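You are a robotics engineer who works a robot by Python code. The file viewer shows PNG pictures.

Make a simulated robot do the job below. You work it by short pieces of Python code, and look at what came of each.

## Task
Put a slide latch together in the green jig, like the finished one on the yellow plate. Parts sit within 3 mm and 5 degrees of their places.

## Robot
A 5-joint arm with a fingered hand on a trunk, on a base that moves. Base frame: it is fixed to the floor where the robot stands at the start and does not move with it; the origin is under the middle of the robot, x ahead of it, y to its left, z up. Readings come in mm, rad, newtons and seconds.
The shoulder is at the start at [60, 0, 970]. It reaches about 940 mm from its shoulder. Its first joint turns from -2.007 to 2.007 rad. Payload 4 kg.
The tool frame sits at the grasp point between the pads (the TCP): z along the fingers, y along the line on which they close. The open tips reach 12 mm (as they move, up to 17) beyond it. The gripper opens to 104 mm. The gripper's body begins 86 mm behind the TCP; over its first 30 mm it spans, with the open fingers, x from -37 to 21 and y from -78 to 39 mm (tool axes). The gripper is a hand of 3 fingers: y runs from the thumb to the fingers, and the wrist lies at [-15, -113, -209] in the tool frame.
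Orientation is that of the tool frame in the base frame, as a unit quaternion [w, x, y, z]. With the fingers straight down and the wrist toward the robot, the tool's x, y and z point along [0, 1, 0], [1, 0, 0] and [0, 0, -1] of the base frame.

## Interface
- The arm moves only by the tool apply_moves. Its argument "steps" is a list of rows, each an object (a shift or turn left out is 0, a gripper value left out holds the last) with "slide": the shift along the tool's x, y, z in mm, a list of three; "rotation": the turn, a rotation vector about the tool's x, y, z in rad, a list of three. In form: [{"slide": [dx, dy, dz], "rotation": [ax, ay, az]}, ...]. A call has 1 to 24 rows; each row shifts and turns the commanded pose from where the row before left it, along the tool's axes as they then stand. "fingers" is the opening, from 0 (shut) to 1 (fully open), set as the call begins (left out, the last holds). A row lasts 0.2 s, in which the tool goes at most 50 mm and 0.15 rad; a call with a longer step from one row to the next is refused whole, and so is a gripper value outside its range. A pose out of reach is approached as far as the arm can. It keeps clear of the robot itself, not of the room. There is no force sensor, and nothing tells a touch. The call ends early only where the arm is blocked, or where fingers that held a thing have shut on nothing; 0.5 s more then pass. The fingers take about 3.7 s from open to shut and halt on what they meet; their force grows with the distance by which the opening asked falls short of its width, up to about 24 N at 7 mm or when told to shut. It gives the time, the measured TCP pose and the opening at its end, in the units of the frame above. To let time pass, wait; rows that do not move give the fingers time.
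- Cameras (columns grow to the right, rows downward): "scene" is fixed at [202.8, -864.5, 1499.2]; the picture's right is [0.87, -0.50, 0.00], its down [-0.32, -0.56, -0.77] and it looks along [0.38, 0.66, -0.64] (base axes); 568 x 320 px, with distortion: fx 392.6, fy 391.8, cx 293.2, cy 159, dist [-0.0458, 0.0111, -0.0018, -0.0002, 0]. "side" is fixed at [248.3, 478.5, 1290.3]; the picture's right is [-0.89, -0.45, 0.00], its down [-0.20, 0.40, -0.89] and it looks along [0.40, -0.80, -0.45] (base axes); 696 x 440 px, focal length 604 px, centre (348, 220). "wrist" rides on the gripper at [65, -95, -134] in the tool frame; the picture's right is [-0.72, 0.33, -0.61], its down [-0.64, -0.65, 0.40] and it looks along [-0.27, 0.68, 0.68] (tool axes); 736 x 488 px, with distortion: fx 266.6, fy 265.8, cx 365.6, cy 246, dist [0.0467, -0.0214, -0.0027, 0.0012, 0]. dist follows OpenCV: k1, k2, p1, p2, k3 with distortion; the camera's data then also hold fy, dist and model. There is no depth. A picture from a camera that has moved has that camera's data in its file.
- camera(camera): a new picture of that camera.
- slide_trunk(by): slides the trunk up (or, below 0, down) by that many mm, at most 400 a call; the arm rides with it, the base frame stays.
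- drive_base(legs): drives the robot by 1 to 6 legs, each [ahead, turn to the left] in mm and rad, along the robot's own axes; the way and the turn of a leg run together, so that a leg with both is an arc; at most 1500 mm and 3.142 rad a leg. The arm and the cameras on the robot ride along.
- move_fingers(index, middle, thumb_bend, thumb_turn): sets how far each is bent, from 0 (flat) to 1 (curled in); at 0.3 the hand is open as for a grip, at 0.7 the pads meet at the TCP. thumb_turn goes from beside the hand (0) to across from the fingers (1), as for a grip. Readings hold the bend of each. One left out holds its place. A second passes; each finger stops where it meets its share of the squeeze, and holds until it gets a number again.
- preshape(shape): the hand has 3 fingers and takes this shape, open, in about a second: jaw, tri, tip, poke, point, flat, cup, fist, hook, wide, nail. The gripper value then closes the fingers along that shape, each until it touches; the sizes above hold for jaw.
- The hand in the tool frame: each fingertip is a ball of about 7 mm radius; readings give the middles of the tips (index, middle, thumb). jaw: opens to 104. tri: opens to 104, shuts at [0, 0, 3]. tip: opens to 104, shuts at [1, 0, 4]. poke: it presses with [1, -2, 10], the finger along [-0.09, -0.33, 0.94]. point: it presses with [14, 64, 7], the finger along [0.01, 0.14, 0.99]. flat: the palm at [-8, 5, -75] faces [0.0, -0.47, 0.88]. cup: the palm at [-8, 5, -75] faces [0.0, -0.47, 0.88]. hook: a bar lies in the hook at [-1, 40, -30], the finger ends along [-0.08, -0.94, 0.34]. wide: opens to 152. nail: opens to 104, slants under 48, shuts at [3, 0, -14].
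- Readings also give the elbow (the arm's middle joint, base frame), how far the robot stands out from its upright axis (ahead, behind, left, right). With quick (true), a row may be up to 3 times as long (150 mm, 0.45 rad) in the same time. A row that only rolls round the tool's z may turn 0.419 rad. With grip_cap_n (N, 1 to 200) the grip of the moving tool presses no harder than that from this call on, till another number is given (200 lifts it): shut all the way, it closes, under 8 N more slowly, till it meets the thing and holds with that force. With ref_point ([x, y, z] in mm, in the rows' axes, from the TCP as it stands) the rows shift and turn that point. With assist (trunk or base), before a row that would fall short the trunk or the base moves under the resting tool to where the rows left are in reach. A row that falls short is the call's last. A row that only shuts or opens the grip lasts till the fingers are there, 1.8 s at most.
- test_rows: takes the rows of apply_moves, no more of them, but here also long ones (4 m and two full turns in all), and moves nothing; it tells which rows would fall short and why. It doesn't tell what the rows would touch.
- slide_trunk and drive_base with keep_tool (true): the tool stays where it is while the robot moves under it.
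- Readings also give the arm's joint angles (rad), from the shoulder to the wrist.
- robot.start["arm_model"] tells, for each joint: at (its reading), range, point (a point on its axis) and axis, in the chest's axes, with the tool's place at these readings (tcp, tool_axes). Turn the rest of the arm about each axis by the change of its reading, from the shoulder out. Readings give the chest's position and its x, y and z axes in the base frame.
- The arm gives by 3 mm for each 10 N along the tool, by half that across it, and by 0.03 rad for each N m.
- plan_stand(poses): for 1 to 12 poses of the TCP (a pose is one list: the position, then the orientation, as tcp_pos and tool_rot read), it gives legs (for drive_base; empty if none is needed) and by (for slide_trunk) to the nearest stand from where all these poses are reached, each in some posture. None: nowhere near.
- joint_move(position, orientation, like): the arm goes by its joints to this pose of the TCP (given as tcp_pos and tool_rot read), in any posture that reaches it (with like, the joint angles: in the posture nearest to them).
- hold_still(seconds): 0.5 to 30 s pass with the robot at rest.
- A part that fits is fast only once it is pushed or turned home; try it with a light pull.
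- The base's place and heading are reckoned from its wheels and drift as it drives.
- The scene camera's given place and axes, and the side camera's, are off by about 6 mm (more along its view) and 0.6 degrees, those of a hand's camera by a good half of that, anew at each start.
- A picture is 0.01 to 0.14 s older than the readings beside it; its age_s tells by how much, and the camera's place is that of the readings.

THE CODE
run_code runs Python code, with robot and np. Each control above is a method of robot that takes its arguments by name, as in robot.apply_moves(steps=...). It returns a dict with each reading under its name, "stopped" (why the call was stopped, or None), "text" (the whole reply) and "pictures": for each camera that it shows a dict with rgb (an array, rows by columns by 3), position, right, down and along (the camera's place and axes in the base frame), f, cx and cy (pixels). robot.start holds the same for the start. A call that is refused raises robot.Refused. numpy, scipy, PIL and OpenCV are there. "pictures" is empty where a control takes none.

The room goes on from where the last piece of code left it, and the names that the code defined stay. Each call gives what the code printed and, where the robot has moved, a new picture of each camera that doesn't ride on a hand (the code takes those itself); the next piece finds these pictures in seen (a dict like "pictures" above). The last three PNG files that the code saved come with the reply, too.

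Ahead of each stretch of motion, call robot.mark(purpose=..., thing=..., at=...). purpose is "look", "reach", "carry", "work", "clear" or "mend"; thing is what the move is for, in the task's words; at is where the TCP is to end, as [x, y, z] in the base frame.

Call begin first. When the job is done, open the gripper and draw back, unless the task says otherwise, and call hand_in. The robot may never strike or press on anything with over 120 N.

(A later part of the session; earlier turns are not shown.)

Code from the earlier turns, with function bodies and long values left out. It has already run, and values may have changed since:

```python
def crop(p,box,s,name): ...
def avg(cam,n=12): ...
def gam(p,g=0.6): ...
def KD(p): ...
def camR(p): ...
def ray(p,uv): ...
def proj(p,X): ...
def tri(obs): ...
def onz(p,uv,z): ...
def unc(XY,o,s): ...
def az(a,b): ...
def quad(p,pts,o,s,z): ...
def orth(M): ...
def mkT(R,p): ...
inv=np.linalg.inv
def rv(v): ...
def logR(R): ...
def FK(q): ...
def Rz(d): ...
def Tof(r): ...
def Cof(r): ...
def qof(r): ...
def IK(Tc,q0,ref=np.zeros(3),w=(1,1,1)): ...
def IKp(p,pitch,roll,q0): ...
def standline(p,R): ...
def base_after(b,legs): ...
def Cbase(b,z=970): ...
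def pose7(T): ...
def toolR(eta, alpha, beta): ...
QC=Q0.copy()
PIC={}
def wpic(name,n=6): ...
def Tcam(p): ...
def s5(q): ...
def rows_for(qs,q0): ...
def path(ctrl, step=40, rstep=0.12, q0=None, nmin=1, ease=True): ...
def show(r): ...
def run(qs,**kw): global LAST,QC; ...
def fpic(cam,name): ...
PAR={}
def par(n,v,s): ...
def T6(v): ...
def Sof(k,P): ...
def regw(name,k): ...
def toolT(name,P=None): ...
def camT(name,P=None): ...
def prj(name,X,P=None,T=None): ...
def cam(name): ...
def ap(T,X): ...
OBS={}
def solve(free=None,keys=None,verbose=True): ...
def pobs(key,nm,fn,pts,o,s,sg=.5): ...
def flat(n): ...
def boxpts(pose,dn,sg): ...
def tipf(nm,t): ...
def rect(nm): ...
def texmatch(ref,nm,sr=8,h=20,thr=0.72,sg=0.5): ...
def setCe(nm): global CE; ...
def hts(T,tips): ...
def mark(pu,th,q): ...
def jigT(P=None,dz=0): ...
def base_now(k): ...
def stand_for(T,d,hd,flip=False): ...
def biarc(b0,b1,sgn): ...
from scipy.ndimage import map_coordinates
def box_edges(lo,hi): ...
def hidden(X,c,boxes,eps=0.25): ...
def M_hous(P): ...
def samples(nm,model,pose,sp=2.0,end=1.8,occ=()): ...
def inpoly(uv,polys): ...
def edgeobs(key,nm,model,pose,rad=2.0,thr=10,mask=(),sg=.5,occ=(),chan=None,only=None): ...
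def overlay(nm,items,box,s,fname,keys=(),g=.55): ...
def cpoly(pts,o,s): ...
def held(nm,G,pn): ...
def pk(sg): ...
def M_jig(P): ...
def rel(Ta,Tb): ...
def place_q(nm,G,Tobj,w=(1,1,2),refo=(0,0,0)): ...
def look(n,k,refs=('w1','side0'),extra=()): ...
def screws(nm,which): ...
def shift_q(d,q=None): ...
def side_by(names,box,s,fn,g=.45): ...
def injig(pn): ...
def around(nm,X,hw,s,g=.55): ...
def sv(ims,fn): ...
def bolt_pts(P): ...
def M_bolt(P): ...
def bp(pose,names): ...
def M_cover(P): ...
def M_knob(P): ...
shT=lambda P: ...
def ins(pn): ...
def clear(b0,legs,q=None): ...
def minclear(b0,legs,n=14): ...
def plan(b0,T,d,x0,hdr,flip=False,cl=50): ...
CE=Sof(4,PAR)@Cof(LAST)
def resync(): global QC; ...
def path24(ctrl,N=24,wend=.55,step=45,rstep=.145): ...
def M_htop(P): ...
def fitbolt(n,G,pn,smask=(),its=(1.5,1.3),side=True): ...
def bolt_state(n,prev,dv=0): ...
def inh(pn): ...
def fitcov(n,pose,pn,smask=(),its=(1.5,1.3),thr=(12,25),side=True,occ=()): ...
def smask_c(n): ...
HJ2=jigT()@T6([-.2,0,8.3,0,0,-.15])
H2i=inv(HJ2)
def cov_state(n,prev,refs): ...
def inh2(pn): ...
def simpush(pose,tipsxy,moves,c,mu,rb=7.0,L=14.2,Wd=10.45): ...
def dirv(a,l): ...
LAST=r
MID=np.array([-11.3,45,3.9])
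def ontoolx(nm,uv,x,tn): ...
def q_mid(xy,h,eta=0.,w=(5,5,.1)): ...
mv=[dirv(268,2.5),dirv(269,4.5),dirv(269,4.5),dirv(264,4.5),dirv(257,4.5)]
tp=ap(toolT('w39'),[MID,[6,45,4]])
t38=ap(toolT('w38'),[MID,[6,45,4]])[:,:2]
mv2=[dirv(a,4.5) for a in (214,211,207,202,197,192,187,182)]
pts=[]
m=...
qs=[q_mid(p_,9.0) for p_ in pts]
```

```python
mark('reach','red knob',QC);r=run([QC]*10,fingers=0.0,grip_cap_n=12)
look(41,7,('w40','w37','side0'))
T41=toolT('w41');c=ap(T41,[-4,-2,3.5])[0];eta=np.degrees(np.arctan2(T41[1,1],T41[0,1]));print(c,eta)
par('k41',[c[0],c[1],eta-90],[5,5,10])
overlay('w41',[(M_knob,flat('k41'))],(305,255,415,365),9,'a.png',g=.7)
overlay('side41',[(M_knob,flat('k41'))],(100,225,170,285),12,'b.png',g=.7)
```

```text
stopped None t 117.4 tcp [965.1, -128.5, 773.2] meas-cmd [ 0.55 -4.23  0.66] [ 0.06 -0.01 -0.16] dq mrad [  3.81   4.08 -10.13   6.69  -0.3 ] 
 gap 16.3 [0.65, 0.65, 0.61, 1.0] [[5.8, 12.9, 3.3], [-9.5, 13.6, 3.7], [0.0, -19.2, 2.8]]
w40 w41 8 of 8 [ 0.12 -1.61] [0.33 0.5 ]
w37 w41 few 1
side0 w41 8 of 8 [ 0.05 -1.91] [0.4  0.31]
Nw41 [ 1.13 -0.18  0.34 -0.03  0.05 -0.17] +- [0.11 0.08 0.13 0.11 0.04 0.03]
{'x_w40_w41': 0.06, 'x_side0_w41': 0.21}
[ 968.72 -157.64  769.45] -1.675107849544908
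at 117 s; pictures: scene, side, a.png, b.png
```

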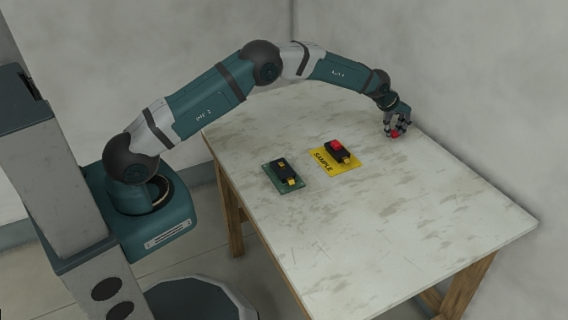

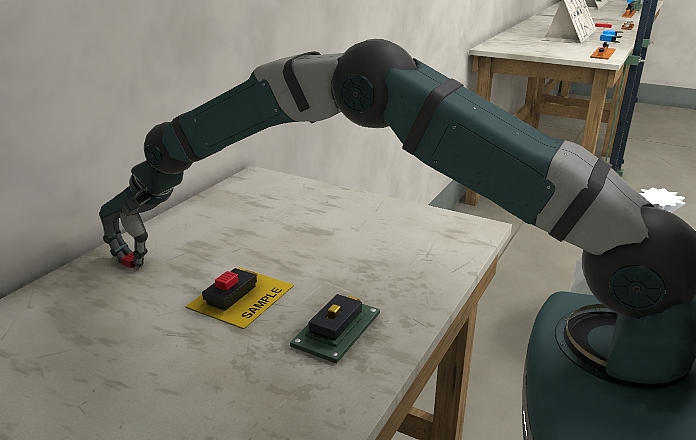

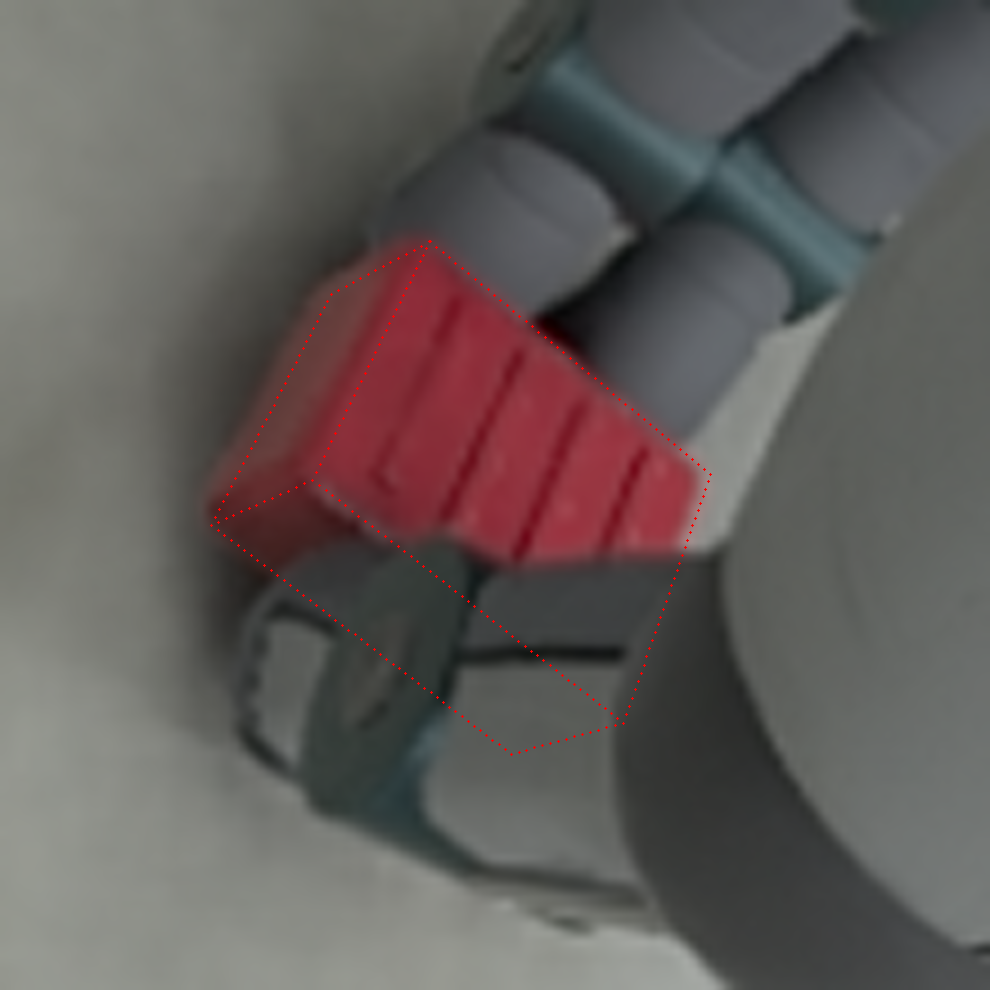

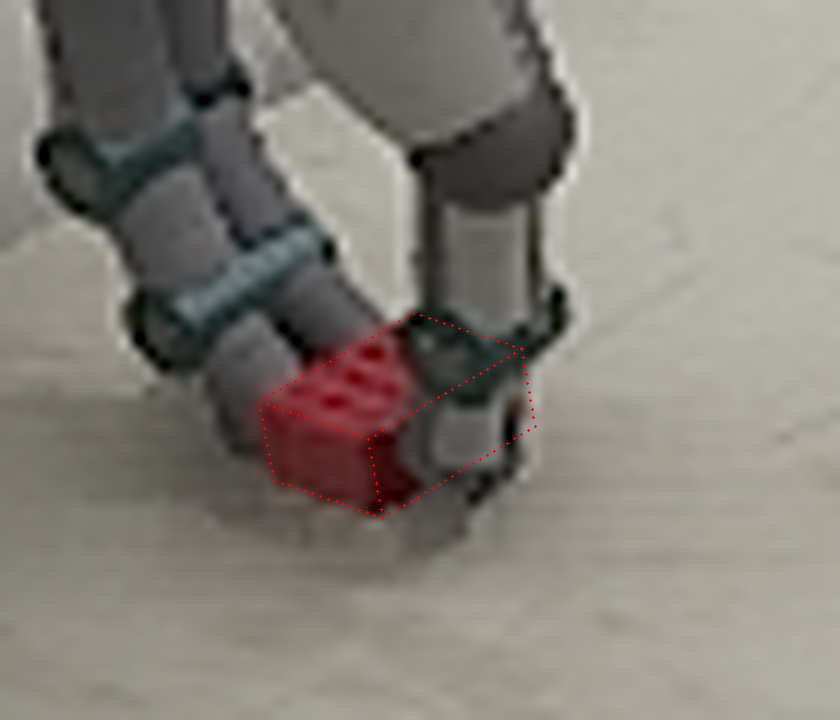

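```python
par('KR',[28.6,21.2,13,1.0],[1,1,1,.7]);par('KG',[5.2,0],[.5,.3])
def kobs(key,nm,pose,mask=(),rad=2.0,thr=12,grooves=True,sg=.5):
    T=pose(PAR);c=ap(inv(T),camT(nm)[:3,3])[0];im=PIC[nm]['rgb'].astype(float)
    U=np.array(box_edges((-1,-1,-1),(1,1,1)));S=[];Nn=[];D=[]
    def core(P,S): L,Wd,H,rr=P['KR'];return S*[L/2-rr,Wd/2-rr,H/2-rr]+[0,0,H/2]
    for e in U:
        d=(e[1]-e[0])/2;m=(e[0]+e[1])/2;n=np.cross(d,core(PAR,m)-c);n/=np.linalg.norm(n);n*=np.sign(n@m)
        if np.any(n*m<-0.02): continue
        uv=prj(nm,ap(T,core(PAR,e)));Lp=np.linalg.norm(uv[1]-uv[0])
        if Lp<3: continue
        for t in np.linspace(1.2/Lp,1-1.2/Lp,max(2,int(Lp/1.5))): S.append(e[0]*(1-t)+e[1]*t);Nn.append(n);D.append(d)
    S,Nn,D=map(np.array,(S,Nn,D))
    def meas(X,D,img,ridge):
        uv=prj(nm,ap(T,X));t=prj(nm,ap(T,X+D*1e-2))-uv;t/=np.linalg.norm(t,axis=1)[:,None];n=np.c_[-t[:,1],t[:,0]];s=np.arange(-rad-1,rad+1.01,.1);pr=0
        for o in (-1,0,1):
            q=uv[:,None]+n[:,None]*s[None,:,None]+o*t[:,None];pr=pr+map_coordinates(img,[q[...,1],q[...,0]],order=3,mode='nearest')/3
        g=(pr[:,20:]+pr[:,:-20])/2-pr[:,10:-10] if ridge else np.abs(pr[:,20:]-pr[:,:-20]);k=g.argmax(1);sc=s[10:-10]
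        ok=(g.max(1)>(3 if ridge else thr))&(k>0)&(k<len(sc)-1)&~inpoly(uv,mask);return ok,(uv+n*sc[k][:,None])[ok],n[ok]
    ok,uv,n=meas(core(PAR,S)+Nn*PAR['KR'][3],D,im[...,0]-im[...,1],False);S1,N1=S[ok],Nn[ok]
    OBS[key]=(nm,lambda P: ap(pose(P),core(P,S1)+N1*P['KR'][3]),uv,n,sg);ks=[key]
    if grooves:
        Gs=np.array([(i,y) for i in (-1.5,-.5,.5,1.5) for y in np.linspace(-6,6,8)])
        gp=lambda P,Gs: np.c_[Gs[:,0]*P['KG'][0],Gs[:,1],np.full(len(Gs),P['KR'][2]+P['KG'][1])]
        ok,uv,n=meas(gp(PAR,Gs),np.tile([0,1.,0],(len(Gs),1)),im.mean(2),True);G1=Gs[ok]
        OBS[key+'g']=(nm,lambda P: ap(pose(P),gp(P,G1)),uv,n,sg*.7);ks.append(key+'g')
    return ks
mthumb=[cpoly([(560,945),(640,780),(730,630),(990,390),(990,945)],(320,215),9)]
mk=[cpoly([(215,700),(255,575),(340,520),(450,515),(500,545),(720,530),(740,990),(250,990)],(305,255),9)]
PAR['k40']=np.array([997.4,-159.3,-86.]);PAR['k41']+=[0,1,0]
for it in range(3):
    ks=kobs('K37','w37',flat('knob'),mthumb)+kobs('K38','w38',flat('knob'),mthumb)+kobs('K39','w39',flat('k39'),mthumb)+kobs('K40','w40',flat('k40'),mthumb)+kobs('K41','w41',flat('k41'),mk)+kobs('K36','w36',flat('knob'),grooves=False)+kobs('Ks','side0',flat('knob'),grooves=False)+kobs('Ks39','side39',flat('k39'),grooves=False)+kobs('Ks40','side40',flat('k40'),grooves=False)
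    solve(['KR','KG','knob','k39','k40','k41'],ks,verbose=it==2)
PAR['KD']=PAR['KR'][:3].copy()
overlay('w40',[(M_knob,flat('k40'))],(335,240,410,315),12,'a.png',['K40','K40g'],g=.7)
overlay('w41',[(M_knob,flat('k41'))],(320,270,395,345),12,'b.png',['K41','K41g'],g=.7)
GK=inv(toolT('w41'))@flat('k41')(PAR);resync();setCe('w41')
for dz in (200,240):
    C2=CE.copy();C2[2,3]+=dz
    for h in (24.8,55): print(dz,h,IK(inv(C2)@HJ2@T6([-8,0,h,0,0,0])@inv(GK),np.array([.2,.8,2.4,-.8,0]),w=(1,1,5)))
```

```text
KR [29.4  21.53 13.61  1.29] +- [0.15 0.09 0.19 0.24]
KG [ 6.06 -0.53] +- [0.02 0.11]
knob [1020.73 -146.38  -32.84] +- [0.11 0.07 0.23]
k39 [1016.84 -154.5   -53.48] +- [0.1  0.09 0.35]
k40 [ 997.16 -159.01  -85.79] +- [0.11 0.07 0.38]
k41 [ 968.28 -156.32  -92.12] +- [0.09 0.07 0.39]
{'K37': 0.12, 'K37g': 0.13, 'K38': 0.22, 'K38g': 0.07, 'K39': 0.13, 'K39g': 0.13, 'K40': 0.13, 'K40g': 0.12, 'K41': 0.22, 'K41g': 0.14, 'K36': 0.27, 'Ks': 0.49, 'Ks39': 0.22, 'Ks40': 0.15}
200 24.8 (array([ 0.23,  0.83,  2.5 , -0.83,  0.01]), np.float64(0.0002117008658311788), array([ 0.25, -0.06,  0.01]))
200 55 (array([ 0.22,  0.71,  2.54, -0.76,  0.01]), np.float64(0.00021438877368430923), array([ 0.26, -0.06,  0.01]))
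240 24.8 (array([ 0.23,  0.98,  2.43, -0.91,  0.01]), np.float64(0.0002081365756351118), array([ 0.25, -0.06,  0.01]))
240 55 (array([ 0.23,  0.87,  2.48, -0.85,  0.01]), np.float64(0.0002108281230043913), array([ 0.25, -0.06,  0.01]))
at 117 s; pictures: a.png, b.png
```

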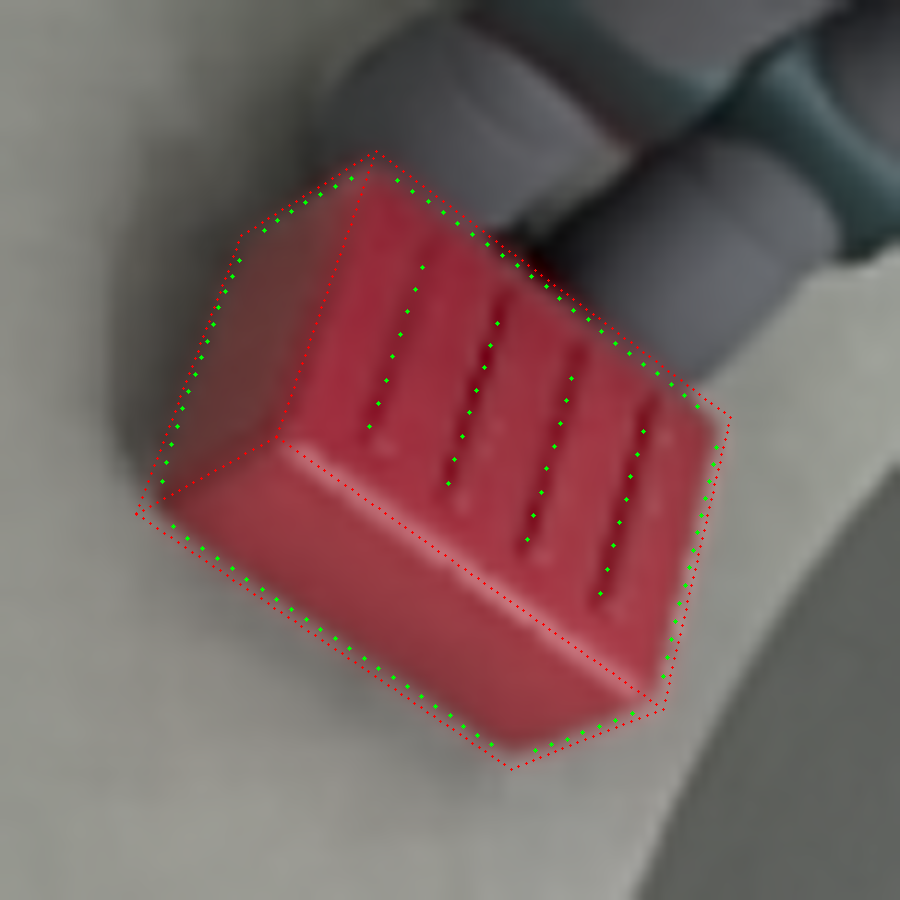

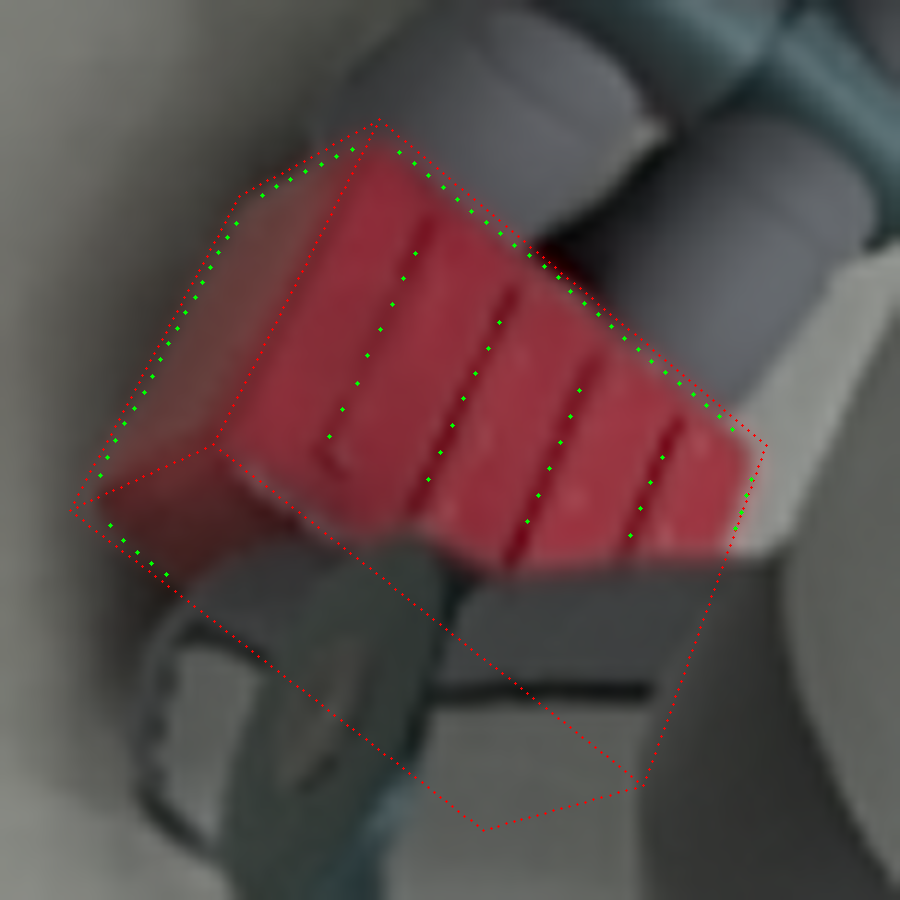

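```python
Tp=HJ2@T6([-8,0,50,0,0,0])@inv(GK)
robot.mark(purpose='carry',thing='red knob',at=[round(float(v)) for v in (inv(Sof(7,PAR))@Tp)[:3,3]])
z0=LAST['chest position'][2];r=robot.slide_trunk(by=225);LAST=r;print(r['stopped'],r['tcp_pos'],r['chest position'],r['finger_gap'],r['joint angles'])
resync();CE=Sof(7,PAR)@Tof(r)@inv(FK(QC))
qg,e,er=IK(inv(CE)@Tp,np.array([.2,.8,2.4,-.8,0]),w=(1,1,5));print(qg,e,er)
s=s5(qg);qs=path([s+[0,0,90,0,0],s],step=42);tr=robot.test_rows(steps=rows_for(qs,QC))['text'];print(tr,np.array([(CE@FK(q))[:3,3] for q in qs]).round().tolist())
assert r['finger_gap']>13 and tr.startswith('every')
r=run(qs)
look(42,7,('w1','side0','w6','w36'));screws('w42',[0,1]);solve(['Nw42'],[k for k in OBS if OBS[k][0]=='w42'])
par('g42',np.zeros(6),[1,1,1,1.5,1.5,1.5])
overlay('w42',[(M_knob,held('w42',GK,'g42')),(M_bolt,inh('bj')),(M_cover,inh2('cj'))],(240,240,400,400),7,'a.png',g=.55)
overlay('side42',[(M_knob,held('w42',GK,'g42')),(M_bolt,inh('bj')),(M_cover,inh2('cj'))],(300,265,375,345),13,'b.png',g=.55)
```

```text
None [965.8, -127.7, 997.4] [153.7, -154.5, 1194.4] 16.3 [0.23, 1.016, 0.0, 1.045, 0.0, 0.435, 0.005]
[ 0.22  0.83  2.5  -0.84  0.01] 7.541946835238403e-05 [ 0.09 -0.02  0.  ]
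every row is in reach
fingertips at the last pose, as now bent (base frame): [[585.0, -118.0, 828.0], [585.0, -135.0, 829.0], [553.0, -124.0, 829.0]] [[956.0, -154.0, 994.0], [926.0, -153.0, 988.0], [888.0, -152.0, 980.0], [850.0, -150.0, 971.0], [813.0, -149.0, 962.0], [775.0, -148.0, 952.0], [738.0, -146.0, 940.0], [701.0, -145.0, 927.0], [665.0, -144.0, 913.0], [631.0, -143.0, 895.0], [600.0, -142.0, 872.0], [582.0, -141.0, 846.0], [579.0, -141.0, 831.0]]
stopped None t 123.6 tcp [572.4, -123.4, 832.1] meas-cmd [0.7  0.06 0.5 ] [ 0.32  0.18 -0.31] dq mrad [-0.94 -2.99 -1.15  7.28  6.58] 
 gap 16.2 [0.65, 0.65, 0.61, 1.0] [[7.8, 12.2, 4.5], [-10.8, 12.5, 3.7], [0.0, -18.8, 2.1]]
w1 w42 38 of 38 [ 0.43 -0.44] [0.26 0.39]
side0 w42 75 of 75 [-0.23  0.05] [0.75 0.98]
w6 w42 38 of 38 [-0.28  0.08] [0.53 0.83]
w36 w42 37 of 37 [-0.21  0.33] [0.83 0.58]
Nw42 [-0.05 -0.18 -0.48  0.01 -0.08 -0.14] +- [0.07 0.05 0.08 0.02 0.02 0.01]
{'x_w1_w42': 0.1, 'x_side0_w42': 0.13, 'x_w6_w42': 0.11, 'x_w36_w42': 0.15}
screw resid [[-0.23 -0.21]
 [-0.01  0.15]]
Nw42 [-0.06 -0.18 -0.48  0.01 -0.08 -0.14] +- [0.07 0.05 0.08 0.02 0.02 0.01]
{'x_w1_w42': 0.1, 'x_side0_w42': 0.13, 'x_w6_w42': 0.11, 'x_w36_w42': 0.15, 'j_w42': 0.17}
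at 124 s; pictures: scene, side, a.png, b.png
```

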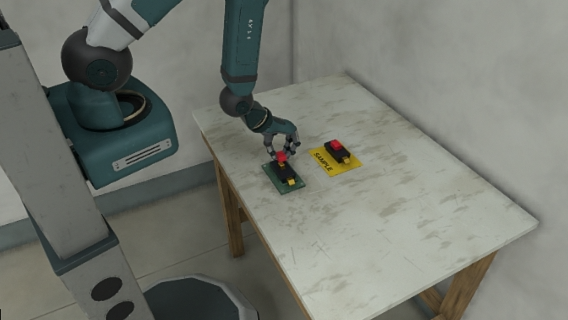

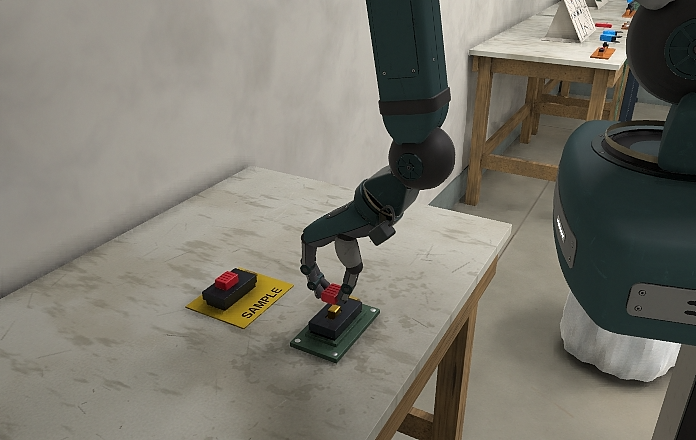

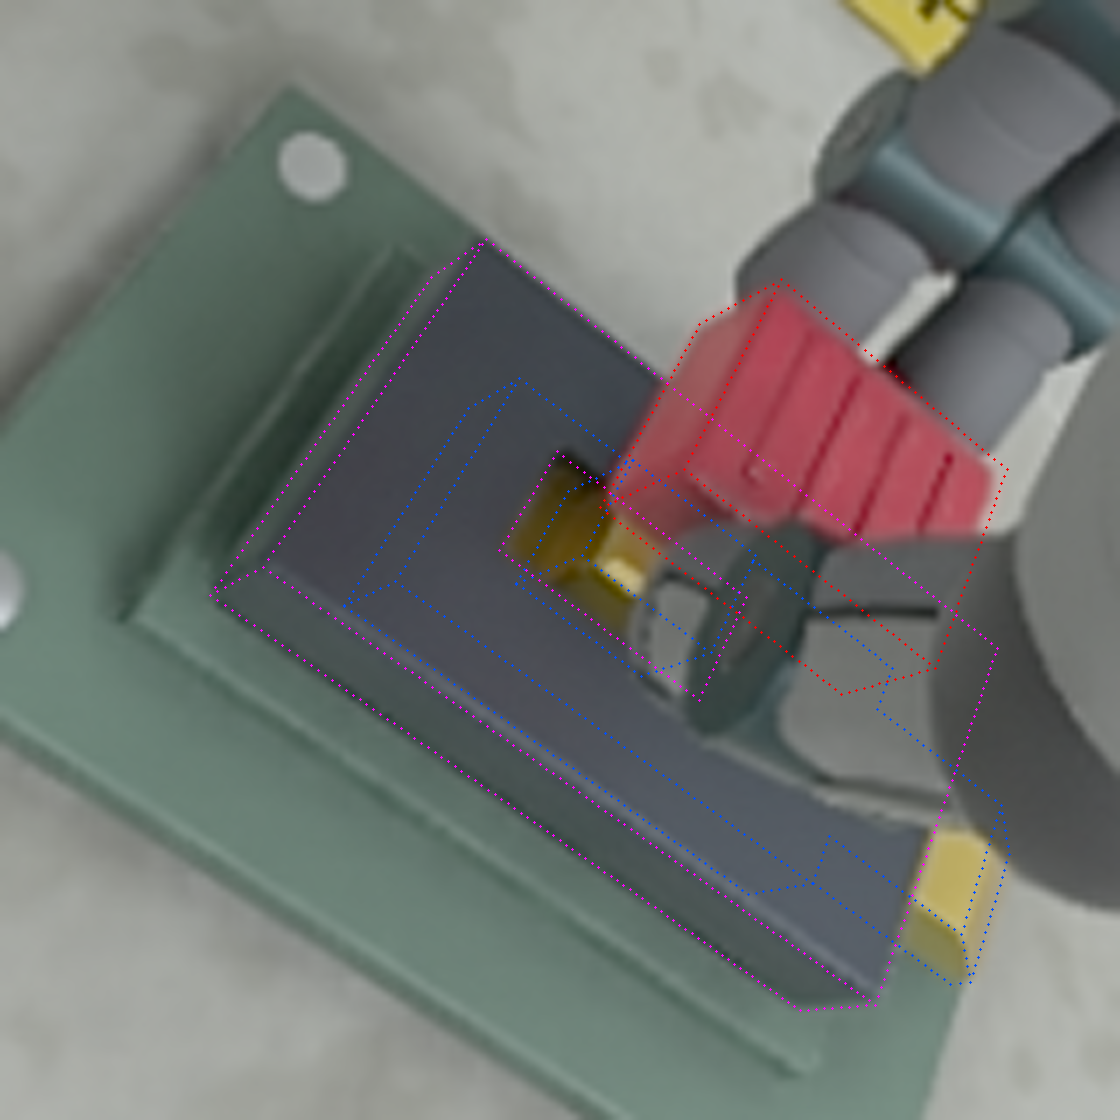

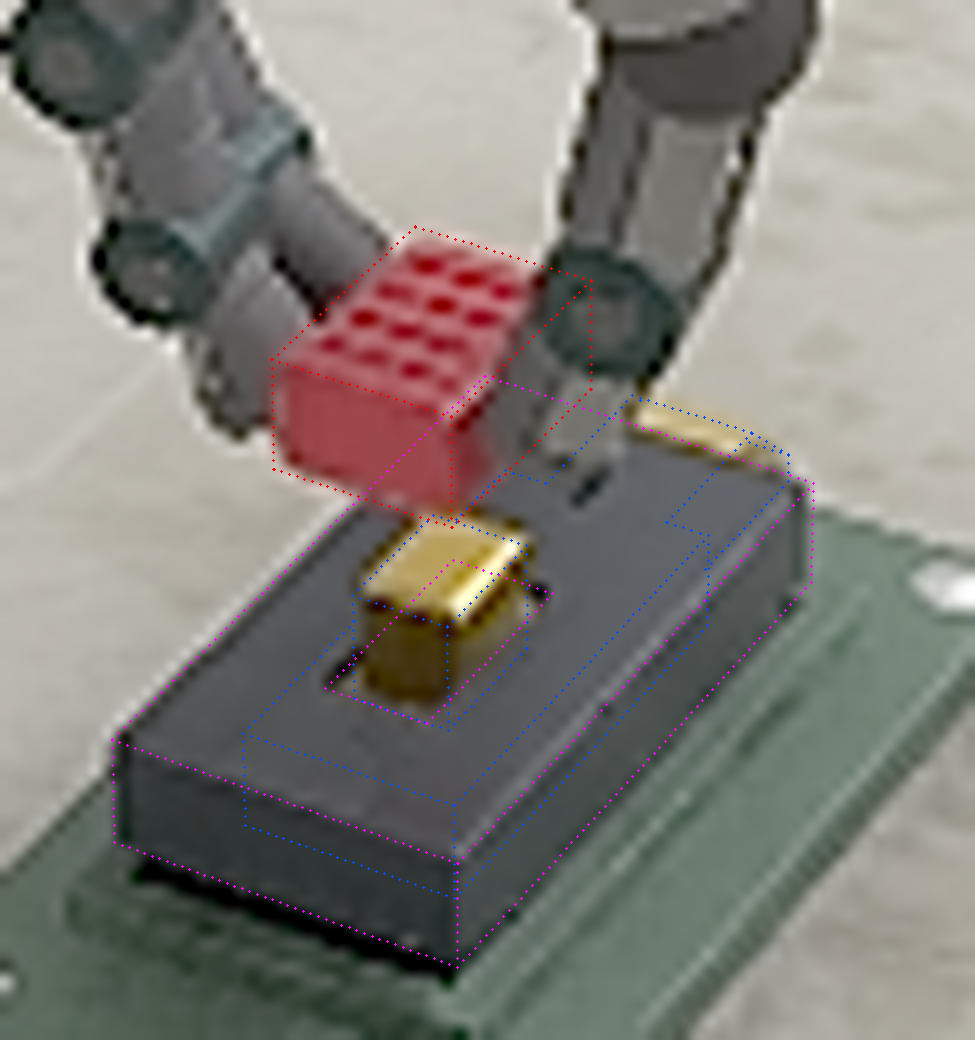

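```python
def smask_k(n):
    c=prj('side0',toolT('w%d'%n)[:3,3])[0]-prj('side0',toolT('w42')[:3,3])[0]
    return [cpoly([(530,255),(680,255),(640,480),(485,490),(470,420)],(300+c[0],265+c[1]),13)]
def fitknob(n,pose,pn,side=True):
    for it in range(3):
        ks=kobs('K%d'%n,'w%d'%n,pose,mk)+(kobs('Ks%d'%n,'side%d'%n,pose,smask_k(n),grooves=False,rad=1.5,thr=25) if side else [])
        solve([pn],ks,verbose=it==2)
    print('knob in housing frame',rel(HJ2,pose(PAR)));return pose(PAR)
Tk_=fitknob(42,held('w42',GK,'g42'),'g42')
X,e=tri([(cam('w35'),unc((922.5,487.5),(245,235),7)),(cam('side42'),unc((450,567),(300,265),13))]);print(ap(H2i,X),e,ap(H2i@inh('bj')(PAR),[PAR['BP'][0],0,PAR['BP'][3]]))
overlay('w36',[(M_bolt,inh('bj'))],(195,140,240,185),20,'a.png',g=.7)
overlay('w42',[(M_bolt,inh('bj'))],(305,295,350,340),20,'b.png',g=.6)
overlay('w35',[(M_bolt,inh('bj'))],(345,280,400,335),16,'c.png',g=.7)
```

```text
g42 [-0.58 -0.35  0.25  0.11  0.17 -0.69] +- [0.15 0.25 0.27 1.05 0.42 0.44]
{'K42': 0.16, 'K42g': 0.14, 'Ks42': 0.14}
knob in housing frame [-9.89 -0.64 51.35  0.02  0.41 -0.78]
[[-7.4  -0.62 32.21]] [0.4, 0.4] [[-8.19 -0.31 32.36]]
at 124 s; pictures: a.png, b.png, c.png
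```

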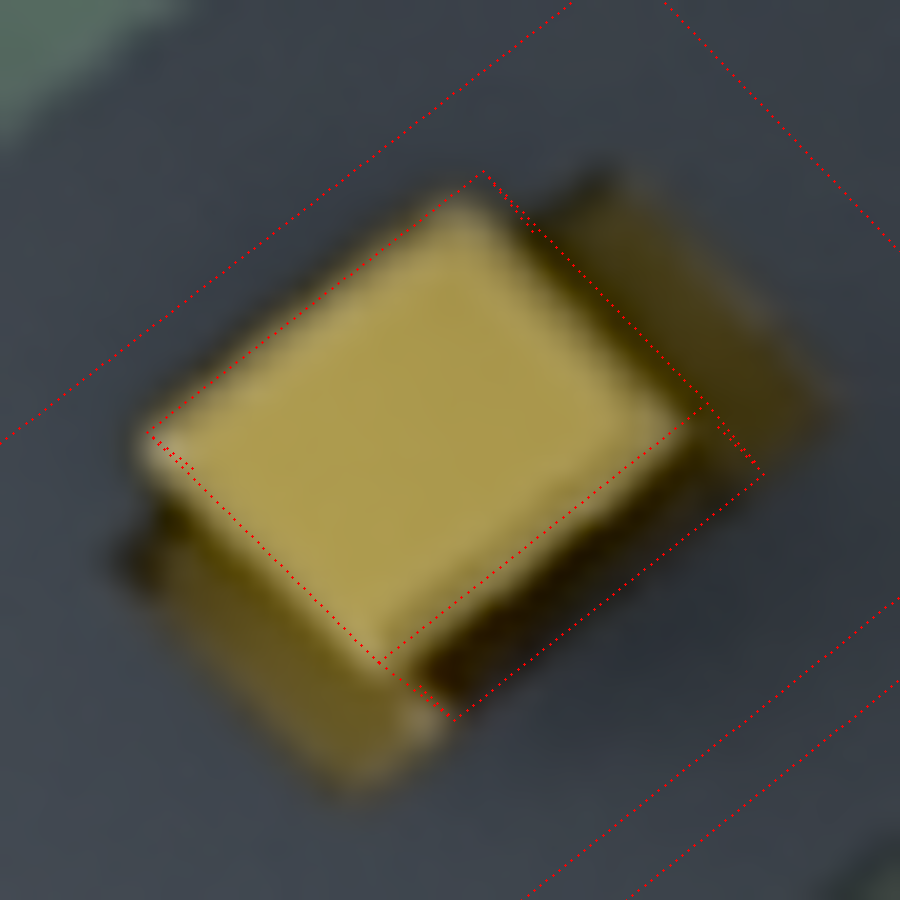

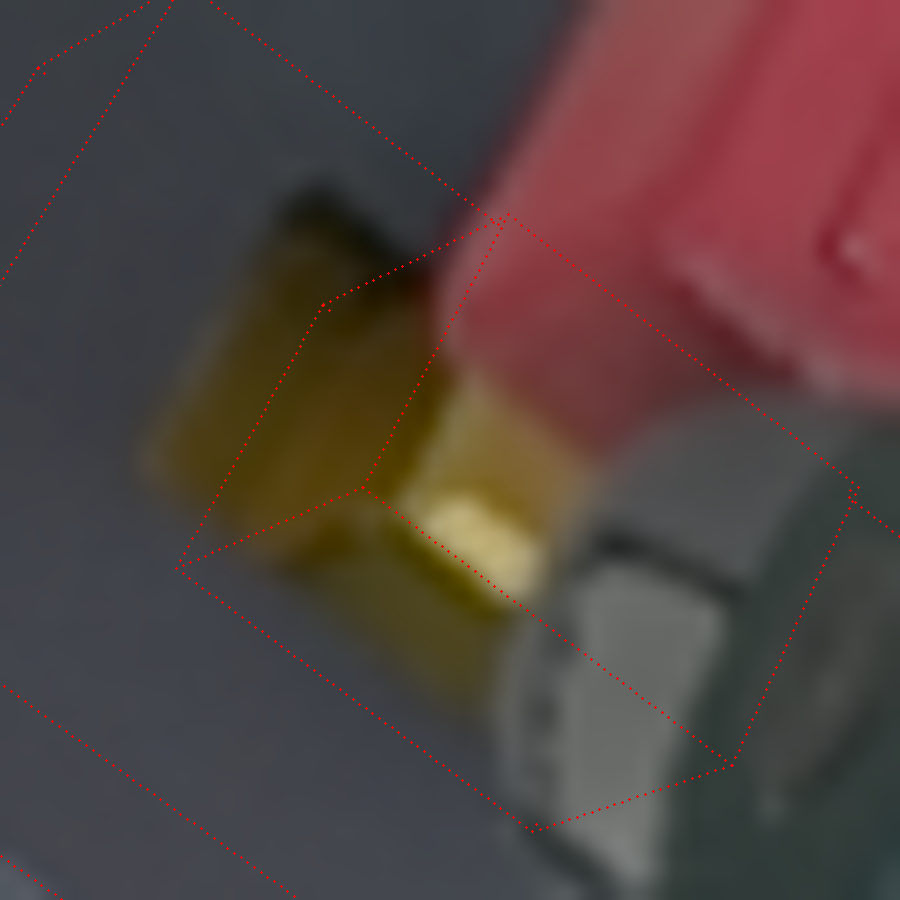

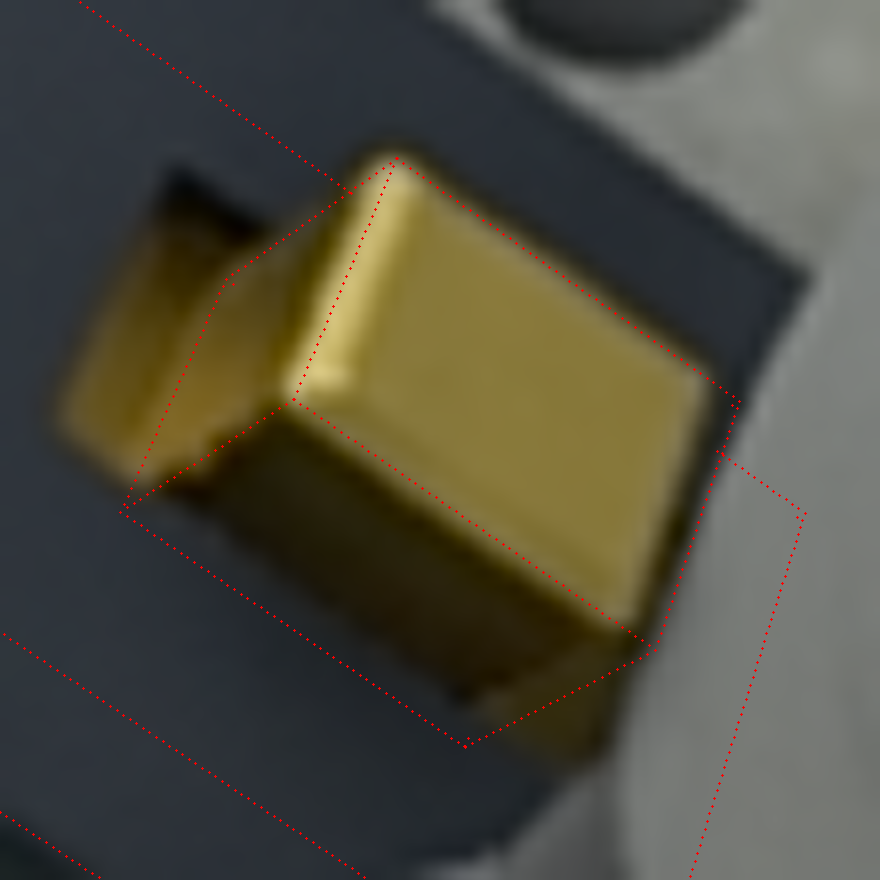

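```python
X,e=tri([(cam('w35'),unc((503,389),(345,280),16)),(cam('side42'),unc((450,567),(300,265),13)),(cam('w36'),unc((417,437),(195,140),20))]);print(ap(H2i,X),e)
PX=np.array([-7.4,-0.2]);resync()
G=GK@T6(PAR['g42']*[1,1,1,.5,.5,.8]);qg=place_q('w42',G,HJ2@T6([*PX,34.5,0,0,0]),w=(1,1,2))
s=s5(qg);mark('carry','red knob',qg);r=run(path([s+[0,0,9,0,0],s],step=6))
def knob_state(n,prev,refs):
    look(n,7,refs);nm='w%d'%n;screws(nm,[0,1]);solve(['N'+nm],[k for k in OBS if OBS[k][0]==nm],verbose=False)
    pn='g%d'%n;par(pn,PAR[prev],[.5,.5,.5,1,1,1]);print('rigid',rel(HJ2,held(nm,GK,prev)(PAR)))
    T=fitknob(n,held(nm,GK,pn),pn)
    overlay(nm,[(M_knob,held(nm,GK,pn)),(M_cover,inh2('cj'))],(275,245,405,375),8,'a.png',g=.55)
    overlay('side%d'%n,[(M_knob,held(nm,GK,pn)),(M_cover,inh2('cj'))],(300,280,375,345),13,'b.png',g=.55);return T
Tk_=knob_state(43,'g42',('w42','w6','side0'))
```

```text
[[-7.16 -0.44 32.08]] [0.2, 0.5, 0.3]
ik 0.0 [-0.31  0.07 -0.05] [ 0.23  0.89  2.47 -0.86 -0.  ]
stopped None t 125.1 tcp [572.6, -125.4, 814.0] meas-cmd [ 0.29 -0.17 -1.2 ] [ 0.09 -0.12 -0.01] dq mrad [ -0.62   1.34   4.16 -10.01   1.73] 
 gap 16.2 [0.65, 0.65, 0.61, 1.0] [[7.8, 12.2, 4.5], [-10.8, 12.5, 3.7], [0.0, -18.8, 2.1]]
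w42 w43 82 of 82 [-0.35 -0.32] [0.64 0.44]
w6 w43 34 of 34 [-0.29 -0.18] [0.64 0.35]
side0 w43 63 of 63 [-0.37 -0.18] [0.66 0.61]
Nw43 [ 0.25 -0.66 -0.34 -0.05 -0.02 -0.03] +- [0.08 0.05 0.08 0.02 0.02 0.01]
{'x_w42_w43': 0.06, 'x_w6_w43': 0.1, 'x_side0_w43': 0.13}
screw resid [[-0.09 -0.23]
 [-0.06 -0.03]]
rigid [-7.65 -1.21 34.13  0.25 -0.18 -0.23]
g43 [-0.71 -0.46  0.46  0.36  0.33 -0.22] +- [0.13 0.2  0.22 0.8  0.39 0.38]
{'K43': 0.16, 'K43g': 0.12, 'Ks43': 0.1}
knob in housing frame [-7.78 -1.33 34.35  0.49 -0.02  0.24]
at 125 s; pictures: scene, side, a.png, b.png
```

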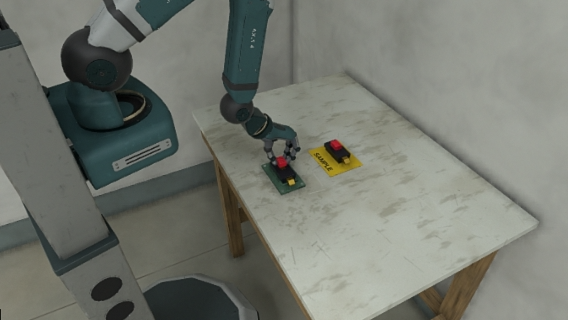

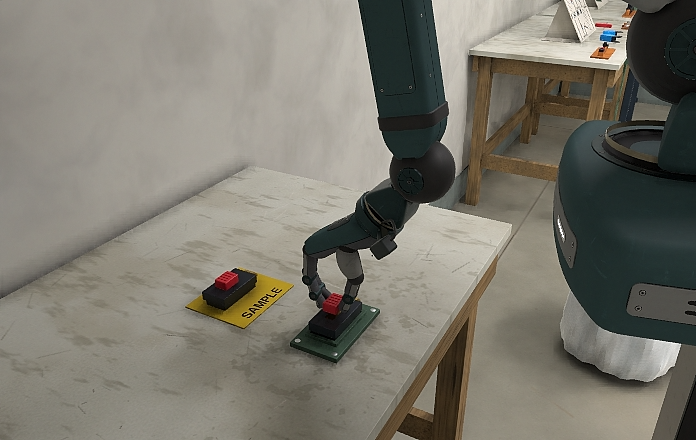

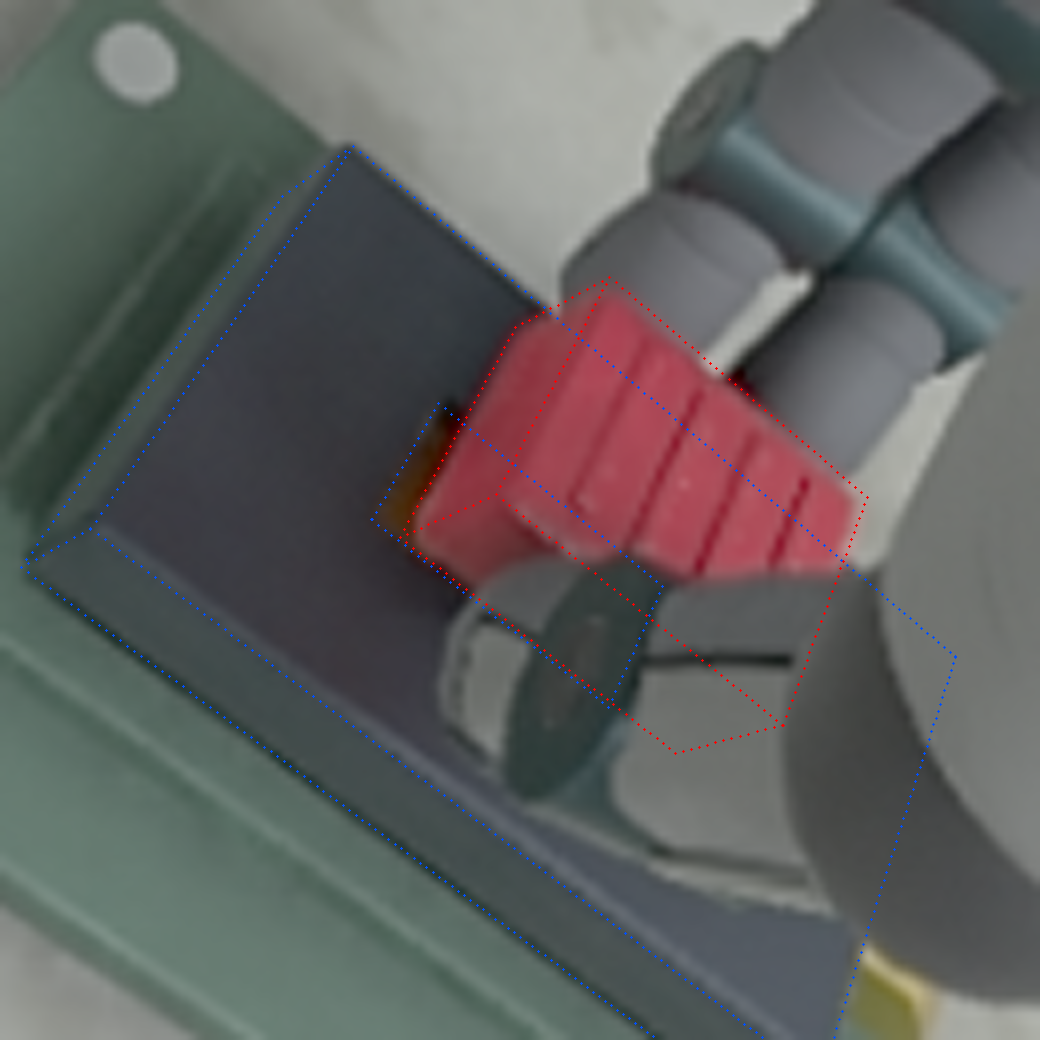

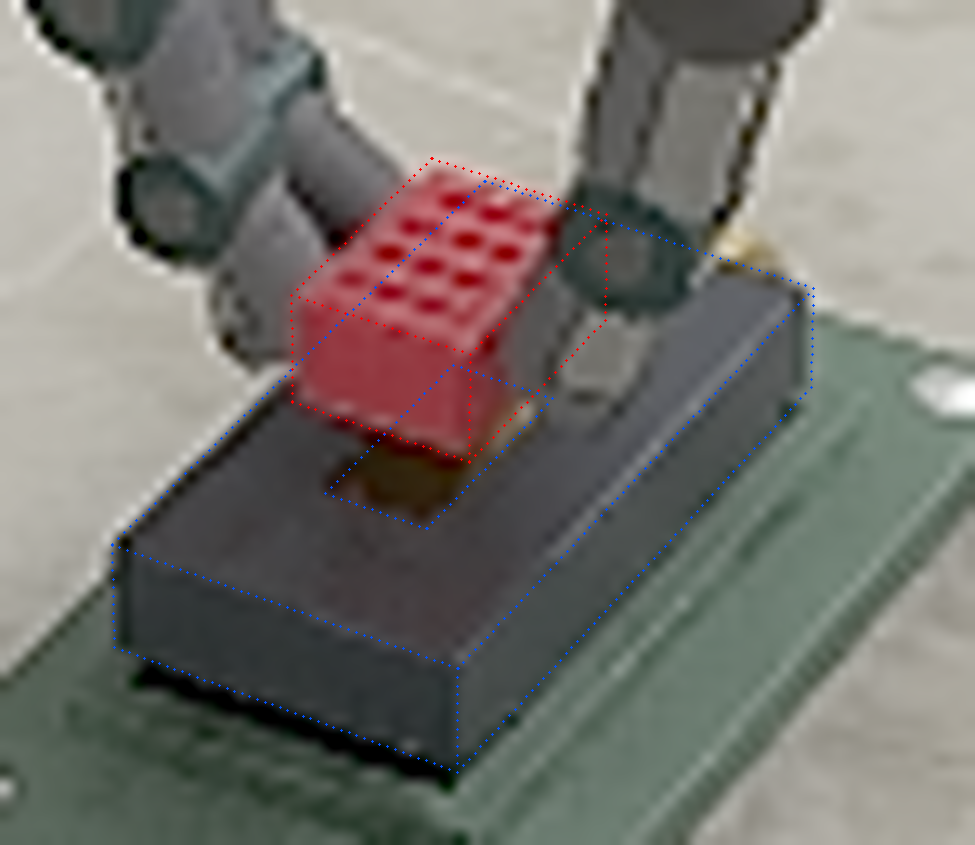

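```python
setCe('w43');Rj=HJ2[:3,:3]
qs=[shift_q(Rj@np.array(d)) for d in ([.35,.8,-.6],[.45,1.0,-1.5],[.45,1.0,-2.8],[.45,1.0,-4.2],[.45,1.0,-5.5])]
mark('carry','red knob',qs[-1]);r=run(qs)
Tk_=knob_state(44,'g43',('w42','w43'))
```

```text
stopped None t 126.5 tcp [574.0, -126.8, 809.8] meas-cmd [ 0.78 -1.11  0.06] [-0.07 -0.12 -0.01] dq mrad [ 1.09  2.22  2.67 -7.39 -0.27] 
 gap 16.1 [0.65, 0.65, 0.61, 1.0] [[7.8, 12.2, 4.5], [-10.8, 12.5, 3.7], [0.0, -18.8, 2.1]]
w42 w44 78 of 78 [ 0.5  -0.26] [0.28 0.24]
w43 w44 79 of 79 [ 0.51 -0.27] [0.28 0.26]
Nw44 [ 0.02 -0.01  0.33 -0.01  0.01 -0.05] +- [0.08 0.06 0.08 0.02 0.02 0.01]
{'x_w42_w44': 0.07, 'x_w43_w44': 0.07}
screw resid [[ 0.11 -0.31]
 [-0.09 -0.07]]
rigid [-6.55  0.19 29.    0.5  -0.12  0.17]
g44 [-0.96 -0.55  0.61  0.46  1.08 -0.21] +- [0.13 0.2  0.23 0.79 0.39 0.38]
{'K44': 0.16, 'K44g': 0.1, 'Ks44': 0.18}
knob in housing frame [-6.81  0.1  29.15  0.6   0.63  0.18]
at 126 s; pictures: scene, side, a.png, b.png
```

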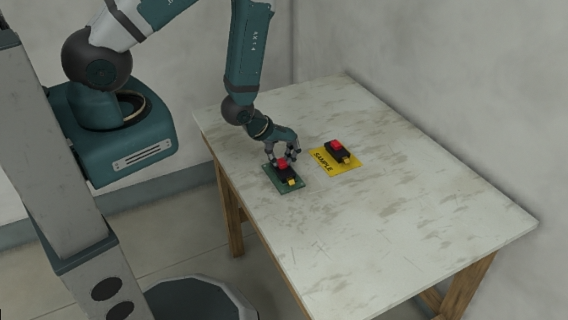

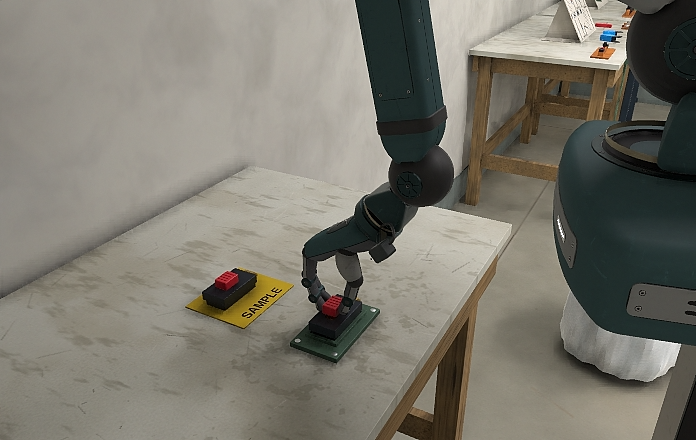

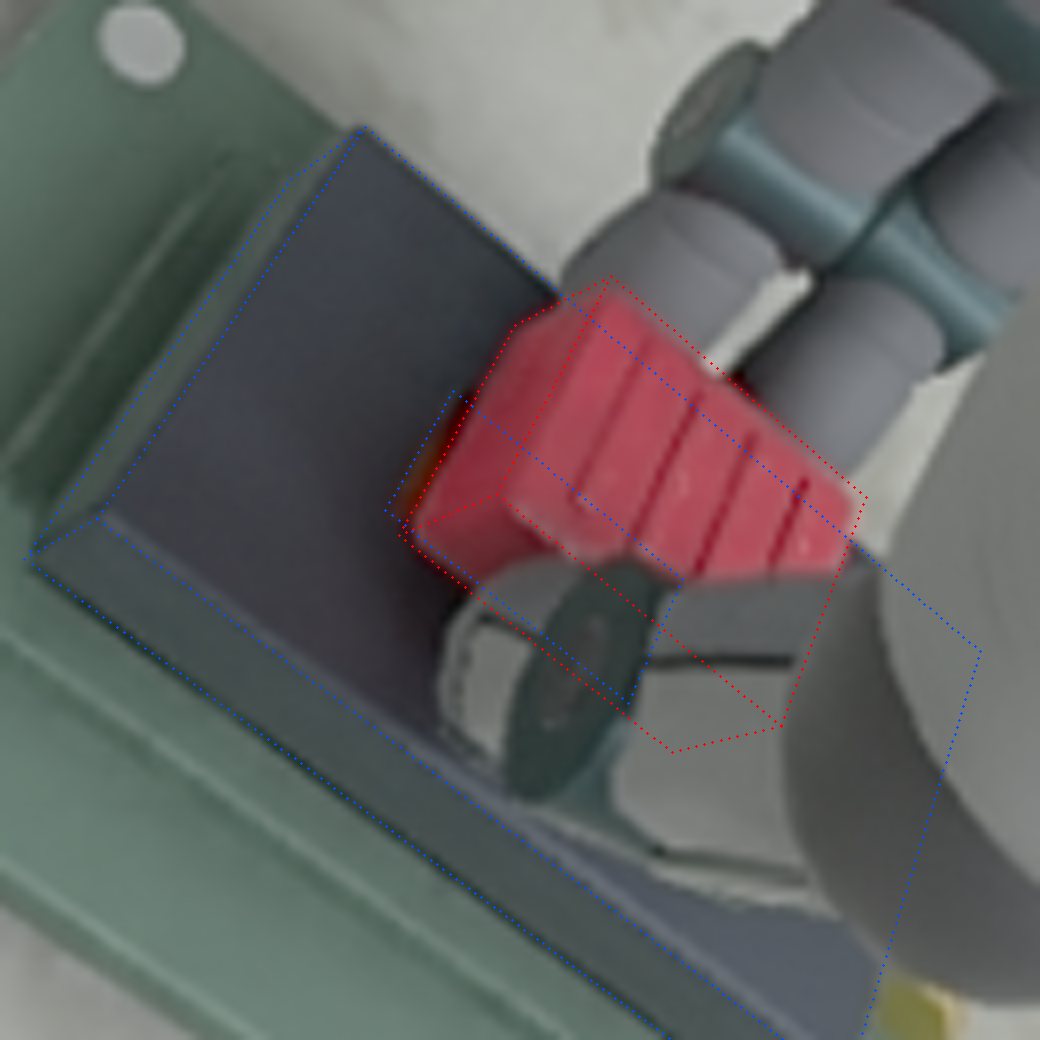

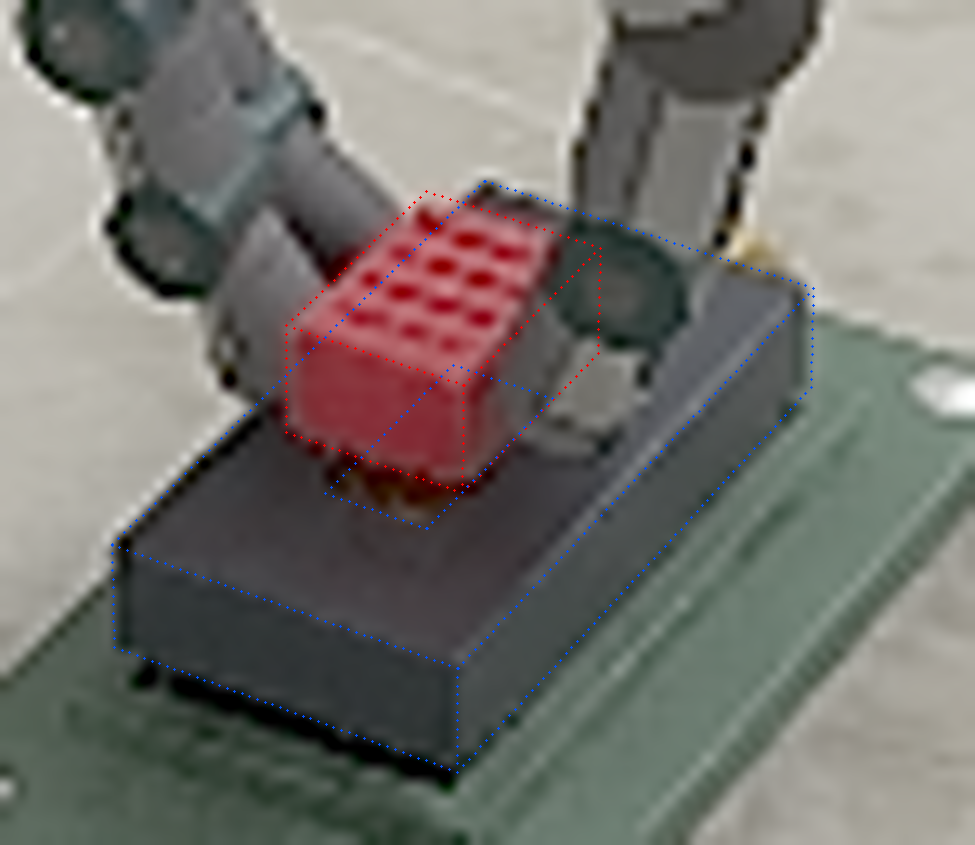

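```python
setCe('w44'); qg=shift_q([0,0,-7]); mark('work','red knob',qg)
r=run(path([s5(qg)],step=1.8),grip_cap_n=24)
T=knob_state(45,'g44',('w43','w44'))
```

```text
stopped None t 127.8 tcp [574.3, -126.9, 804.6] meas-cmd [ 1.24 -1.27  1.69] [-0.07 -0.27  0.07] dq mrad [ 1.1  -7.63  6.67 -3.54 -4.27] 
 gap 14.5 [0.66, 0.66, 0.62, 1.0] [[0.7, 12.2, 4.1], [-12.6, 12.1, 3.4], [0.1, -17.6, 2.9]]
w43 w45 74 of 74 [-0.85 -0.11] [0.81 0.88]
w44 w45 75 of 75 [-0.87 -0.12] [0.84 0.88]
Nw45 [ 0.03 -0.7  -0.91 -0.01 -0.03 -0.06] +- [0.09 0.06 0.08 0.02 0.02 0.02]
{'x_w43_w45': 0.06, 'x_w44_w45': 0.05}
screw resid [[ 0.11 -0.12]
 [-0.07  0.02]]
rigid [-6.86  0.57 25.33  0.74  0.55  0.31]
g45 [-1.62 -0.63  1.49  0.85  1.55 -2.02] +- [0.22 0.25 0.31 0.95 0.78 0.64]
{'K45': 0.43, 'K45g': 1.66, 'Ks45': 0.73}
knob in housing frame [-7.52  0.47 26.2   1.15  1.03 -1.48]
at 128 s; pictures: scene, side, a.png, b.png
```

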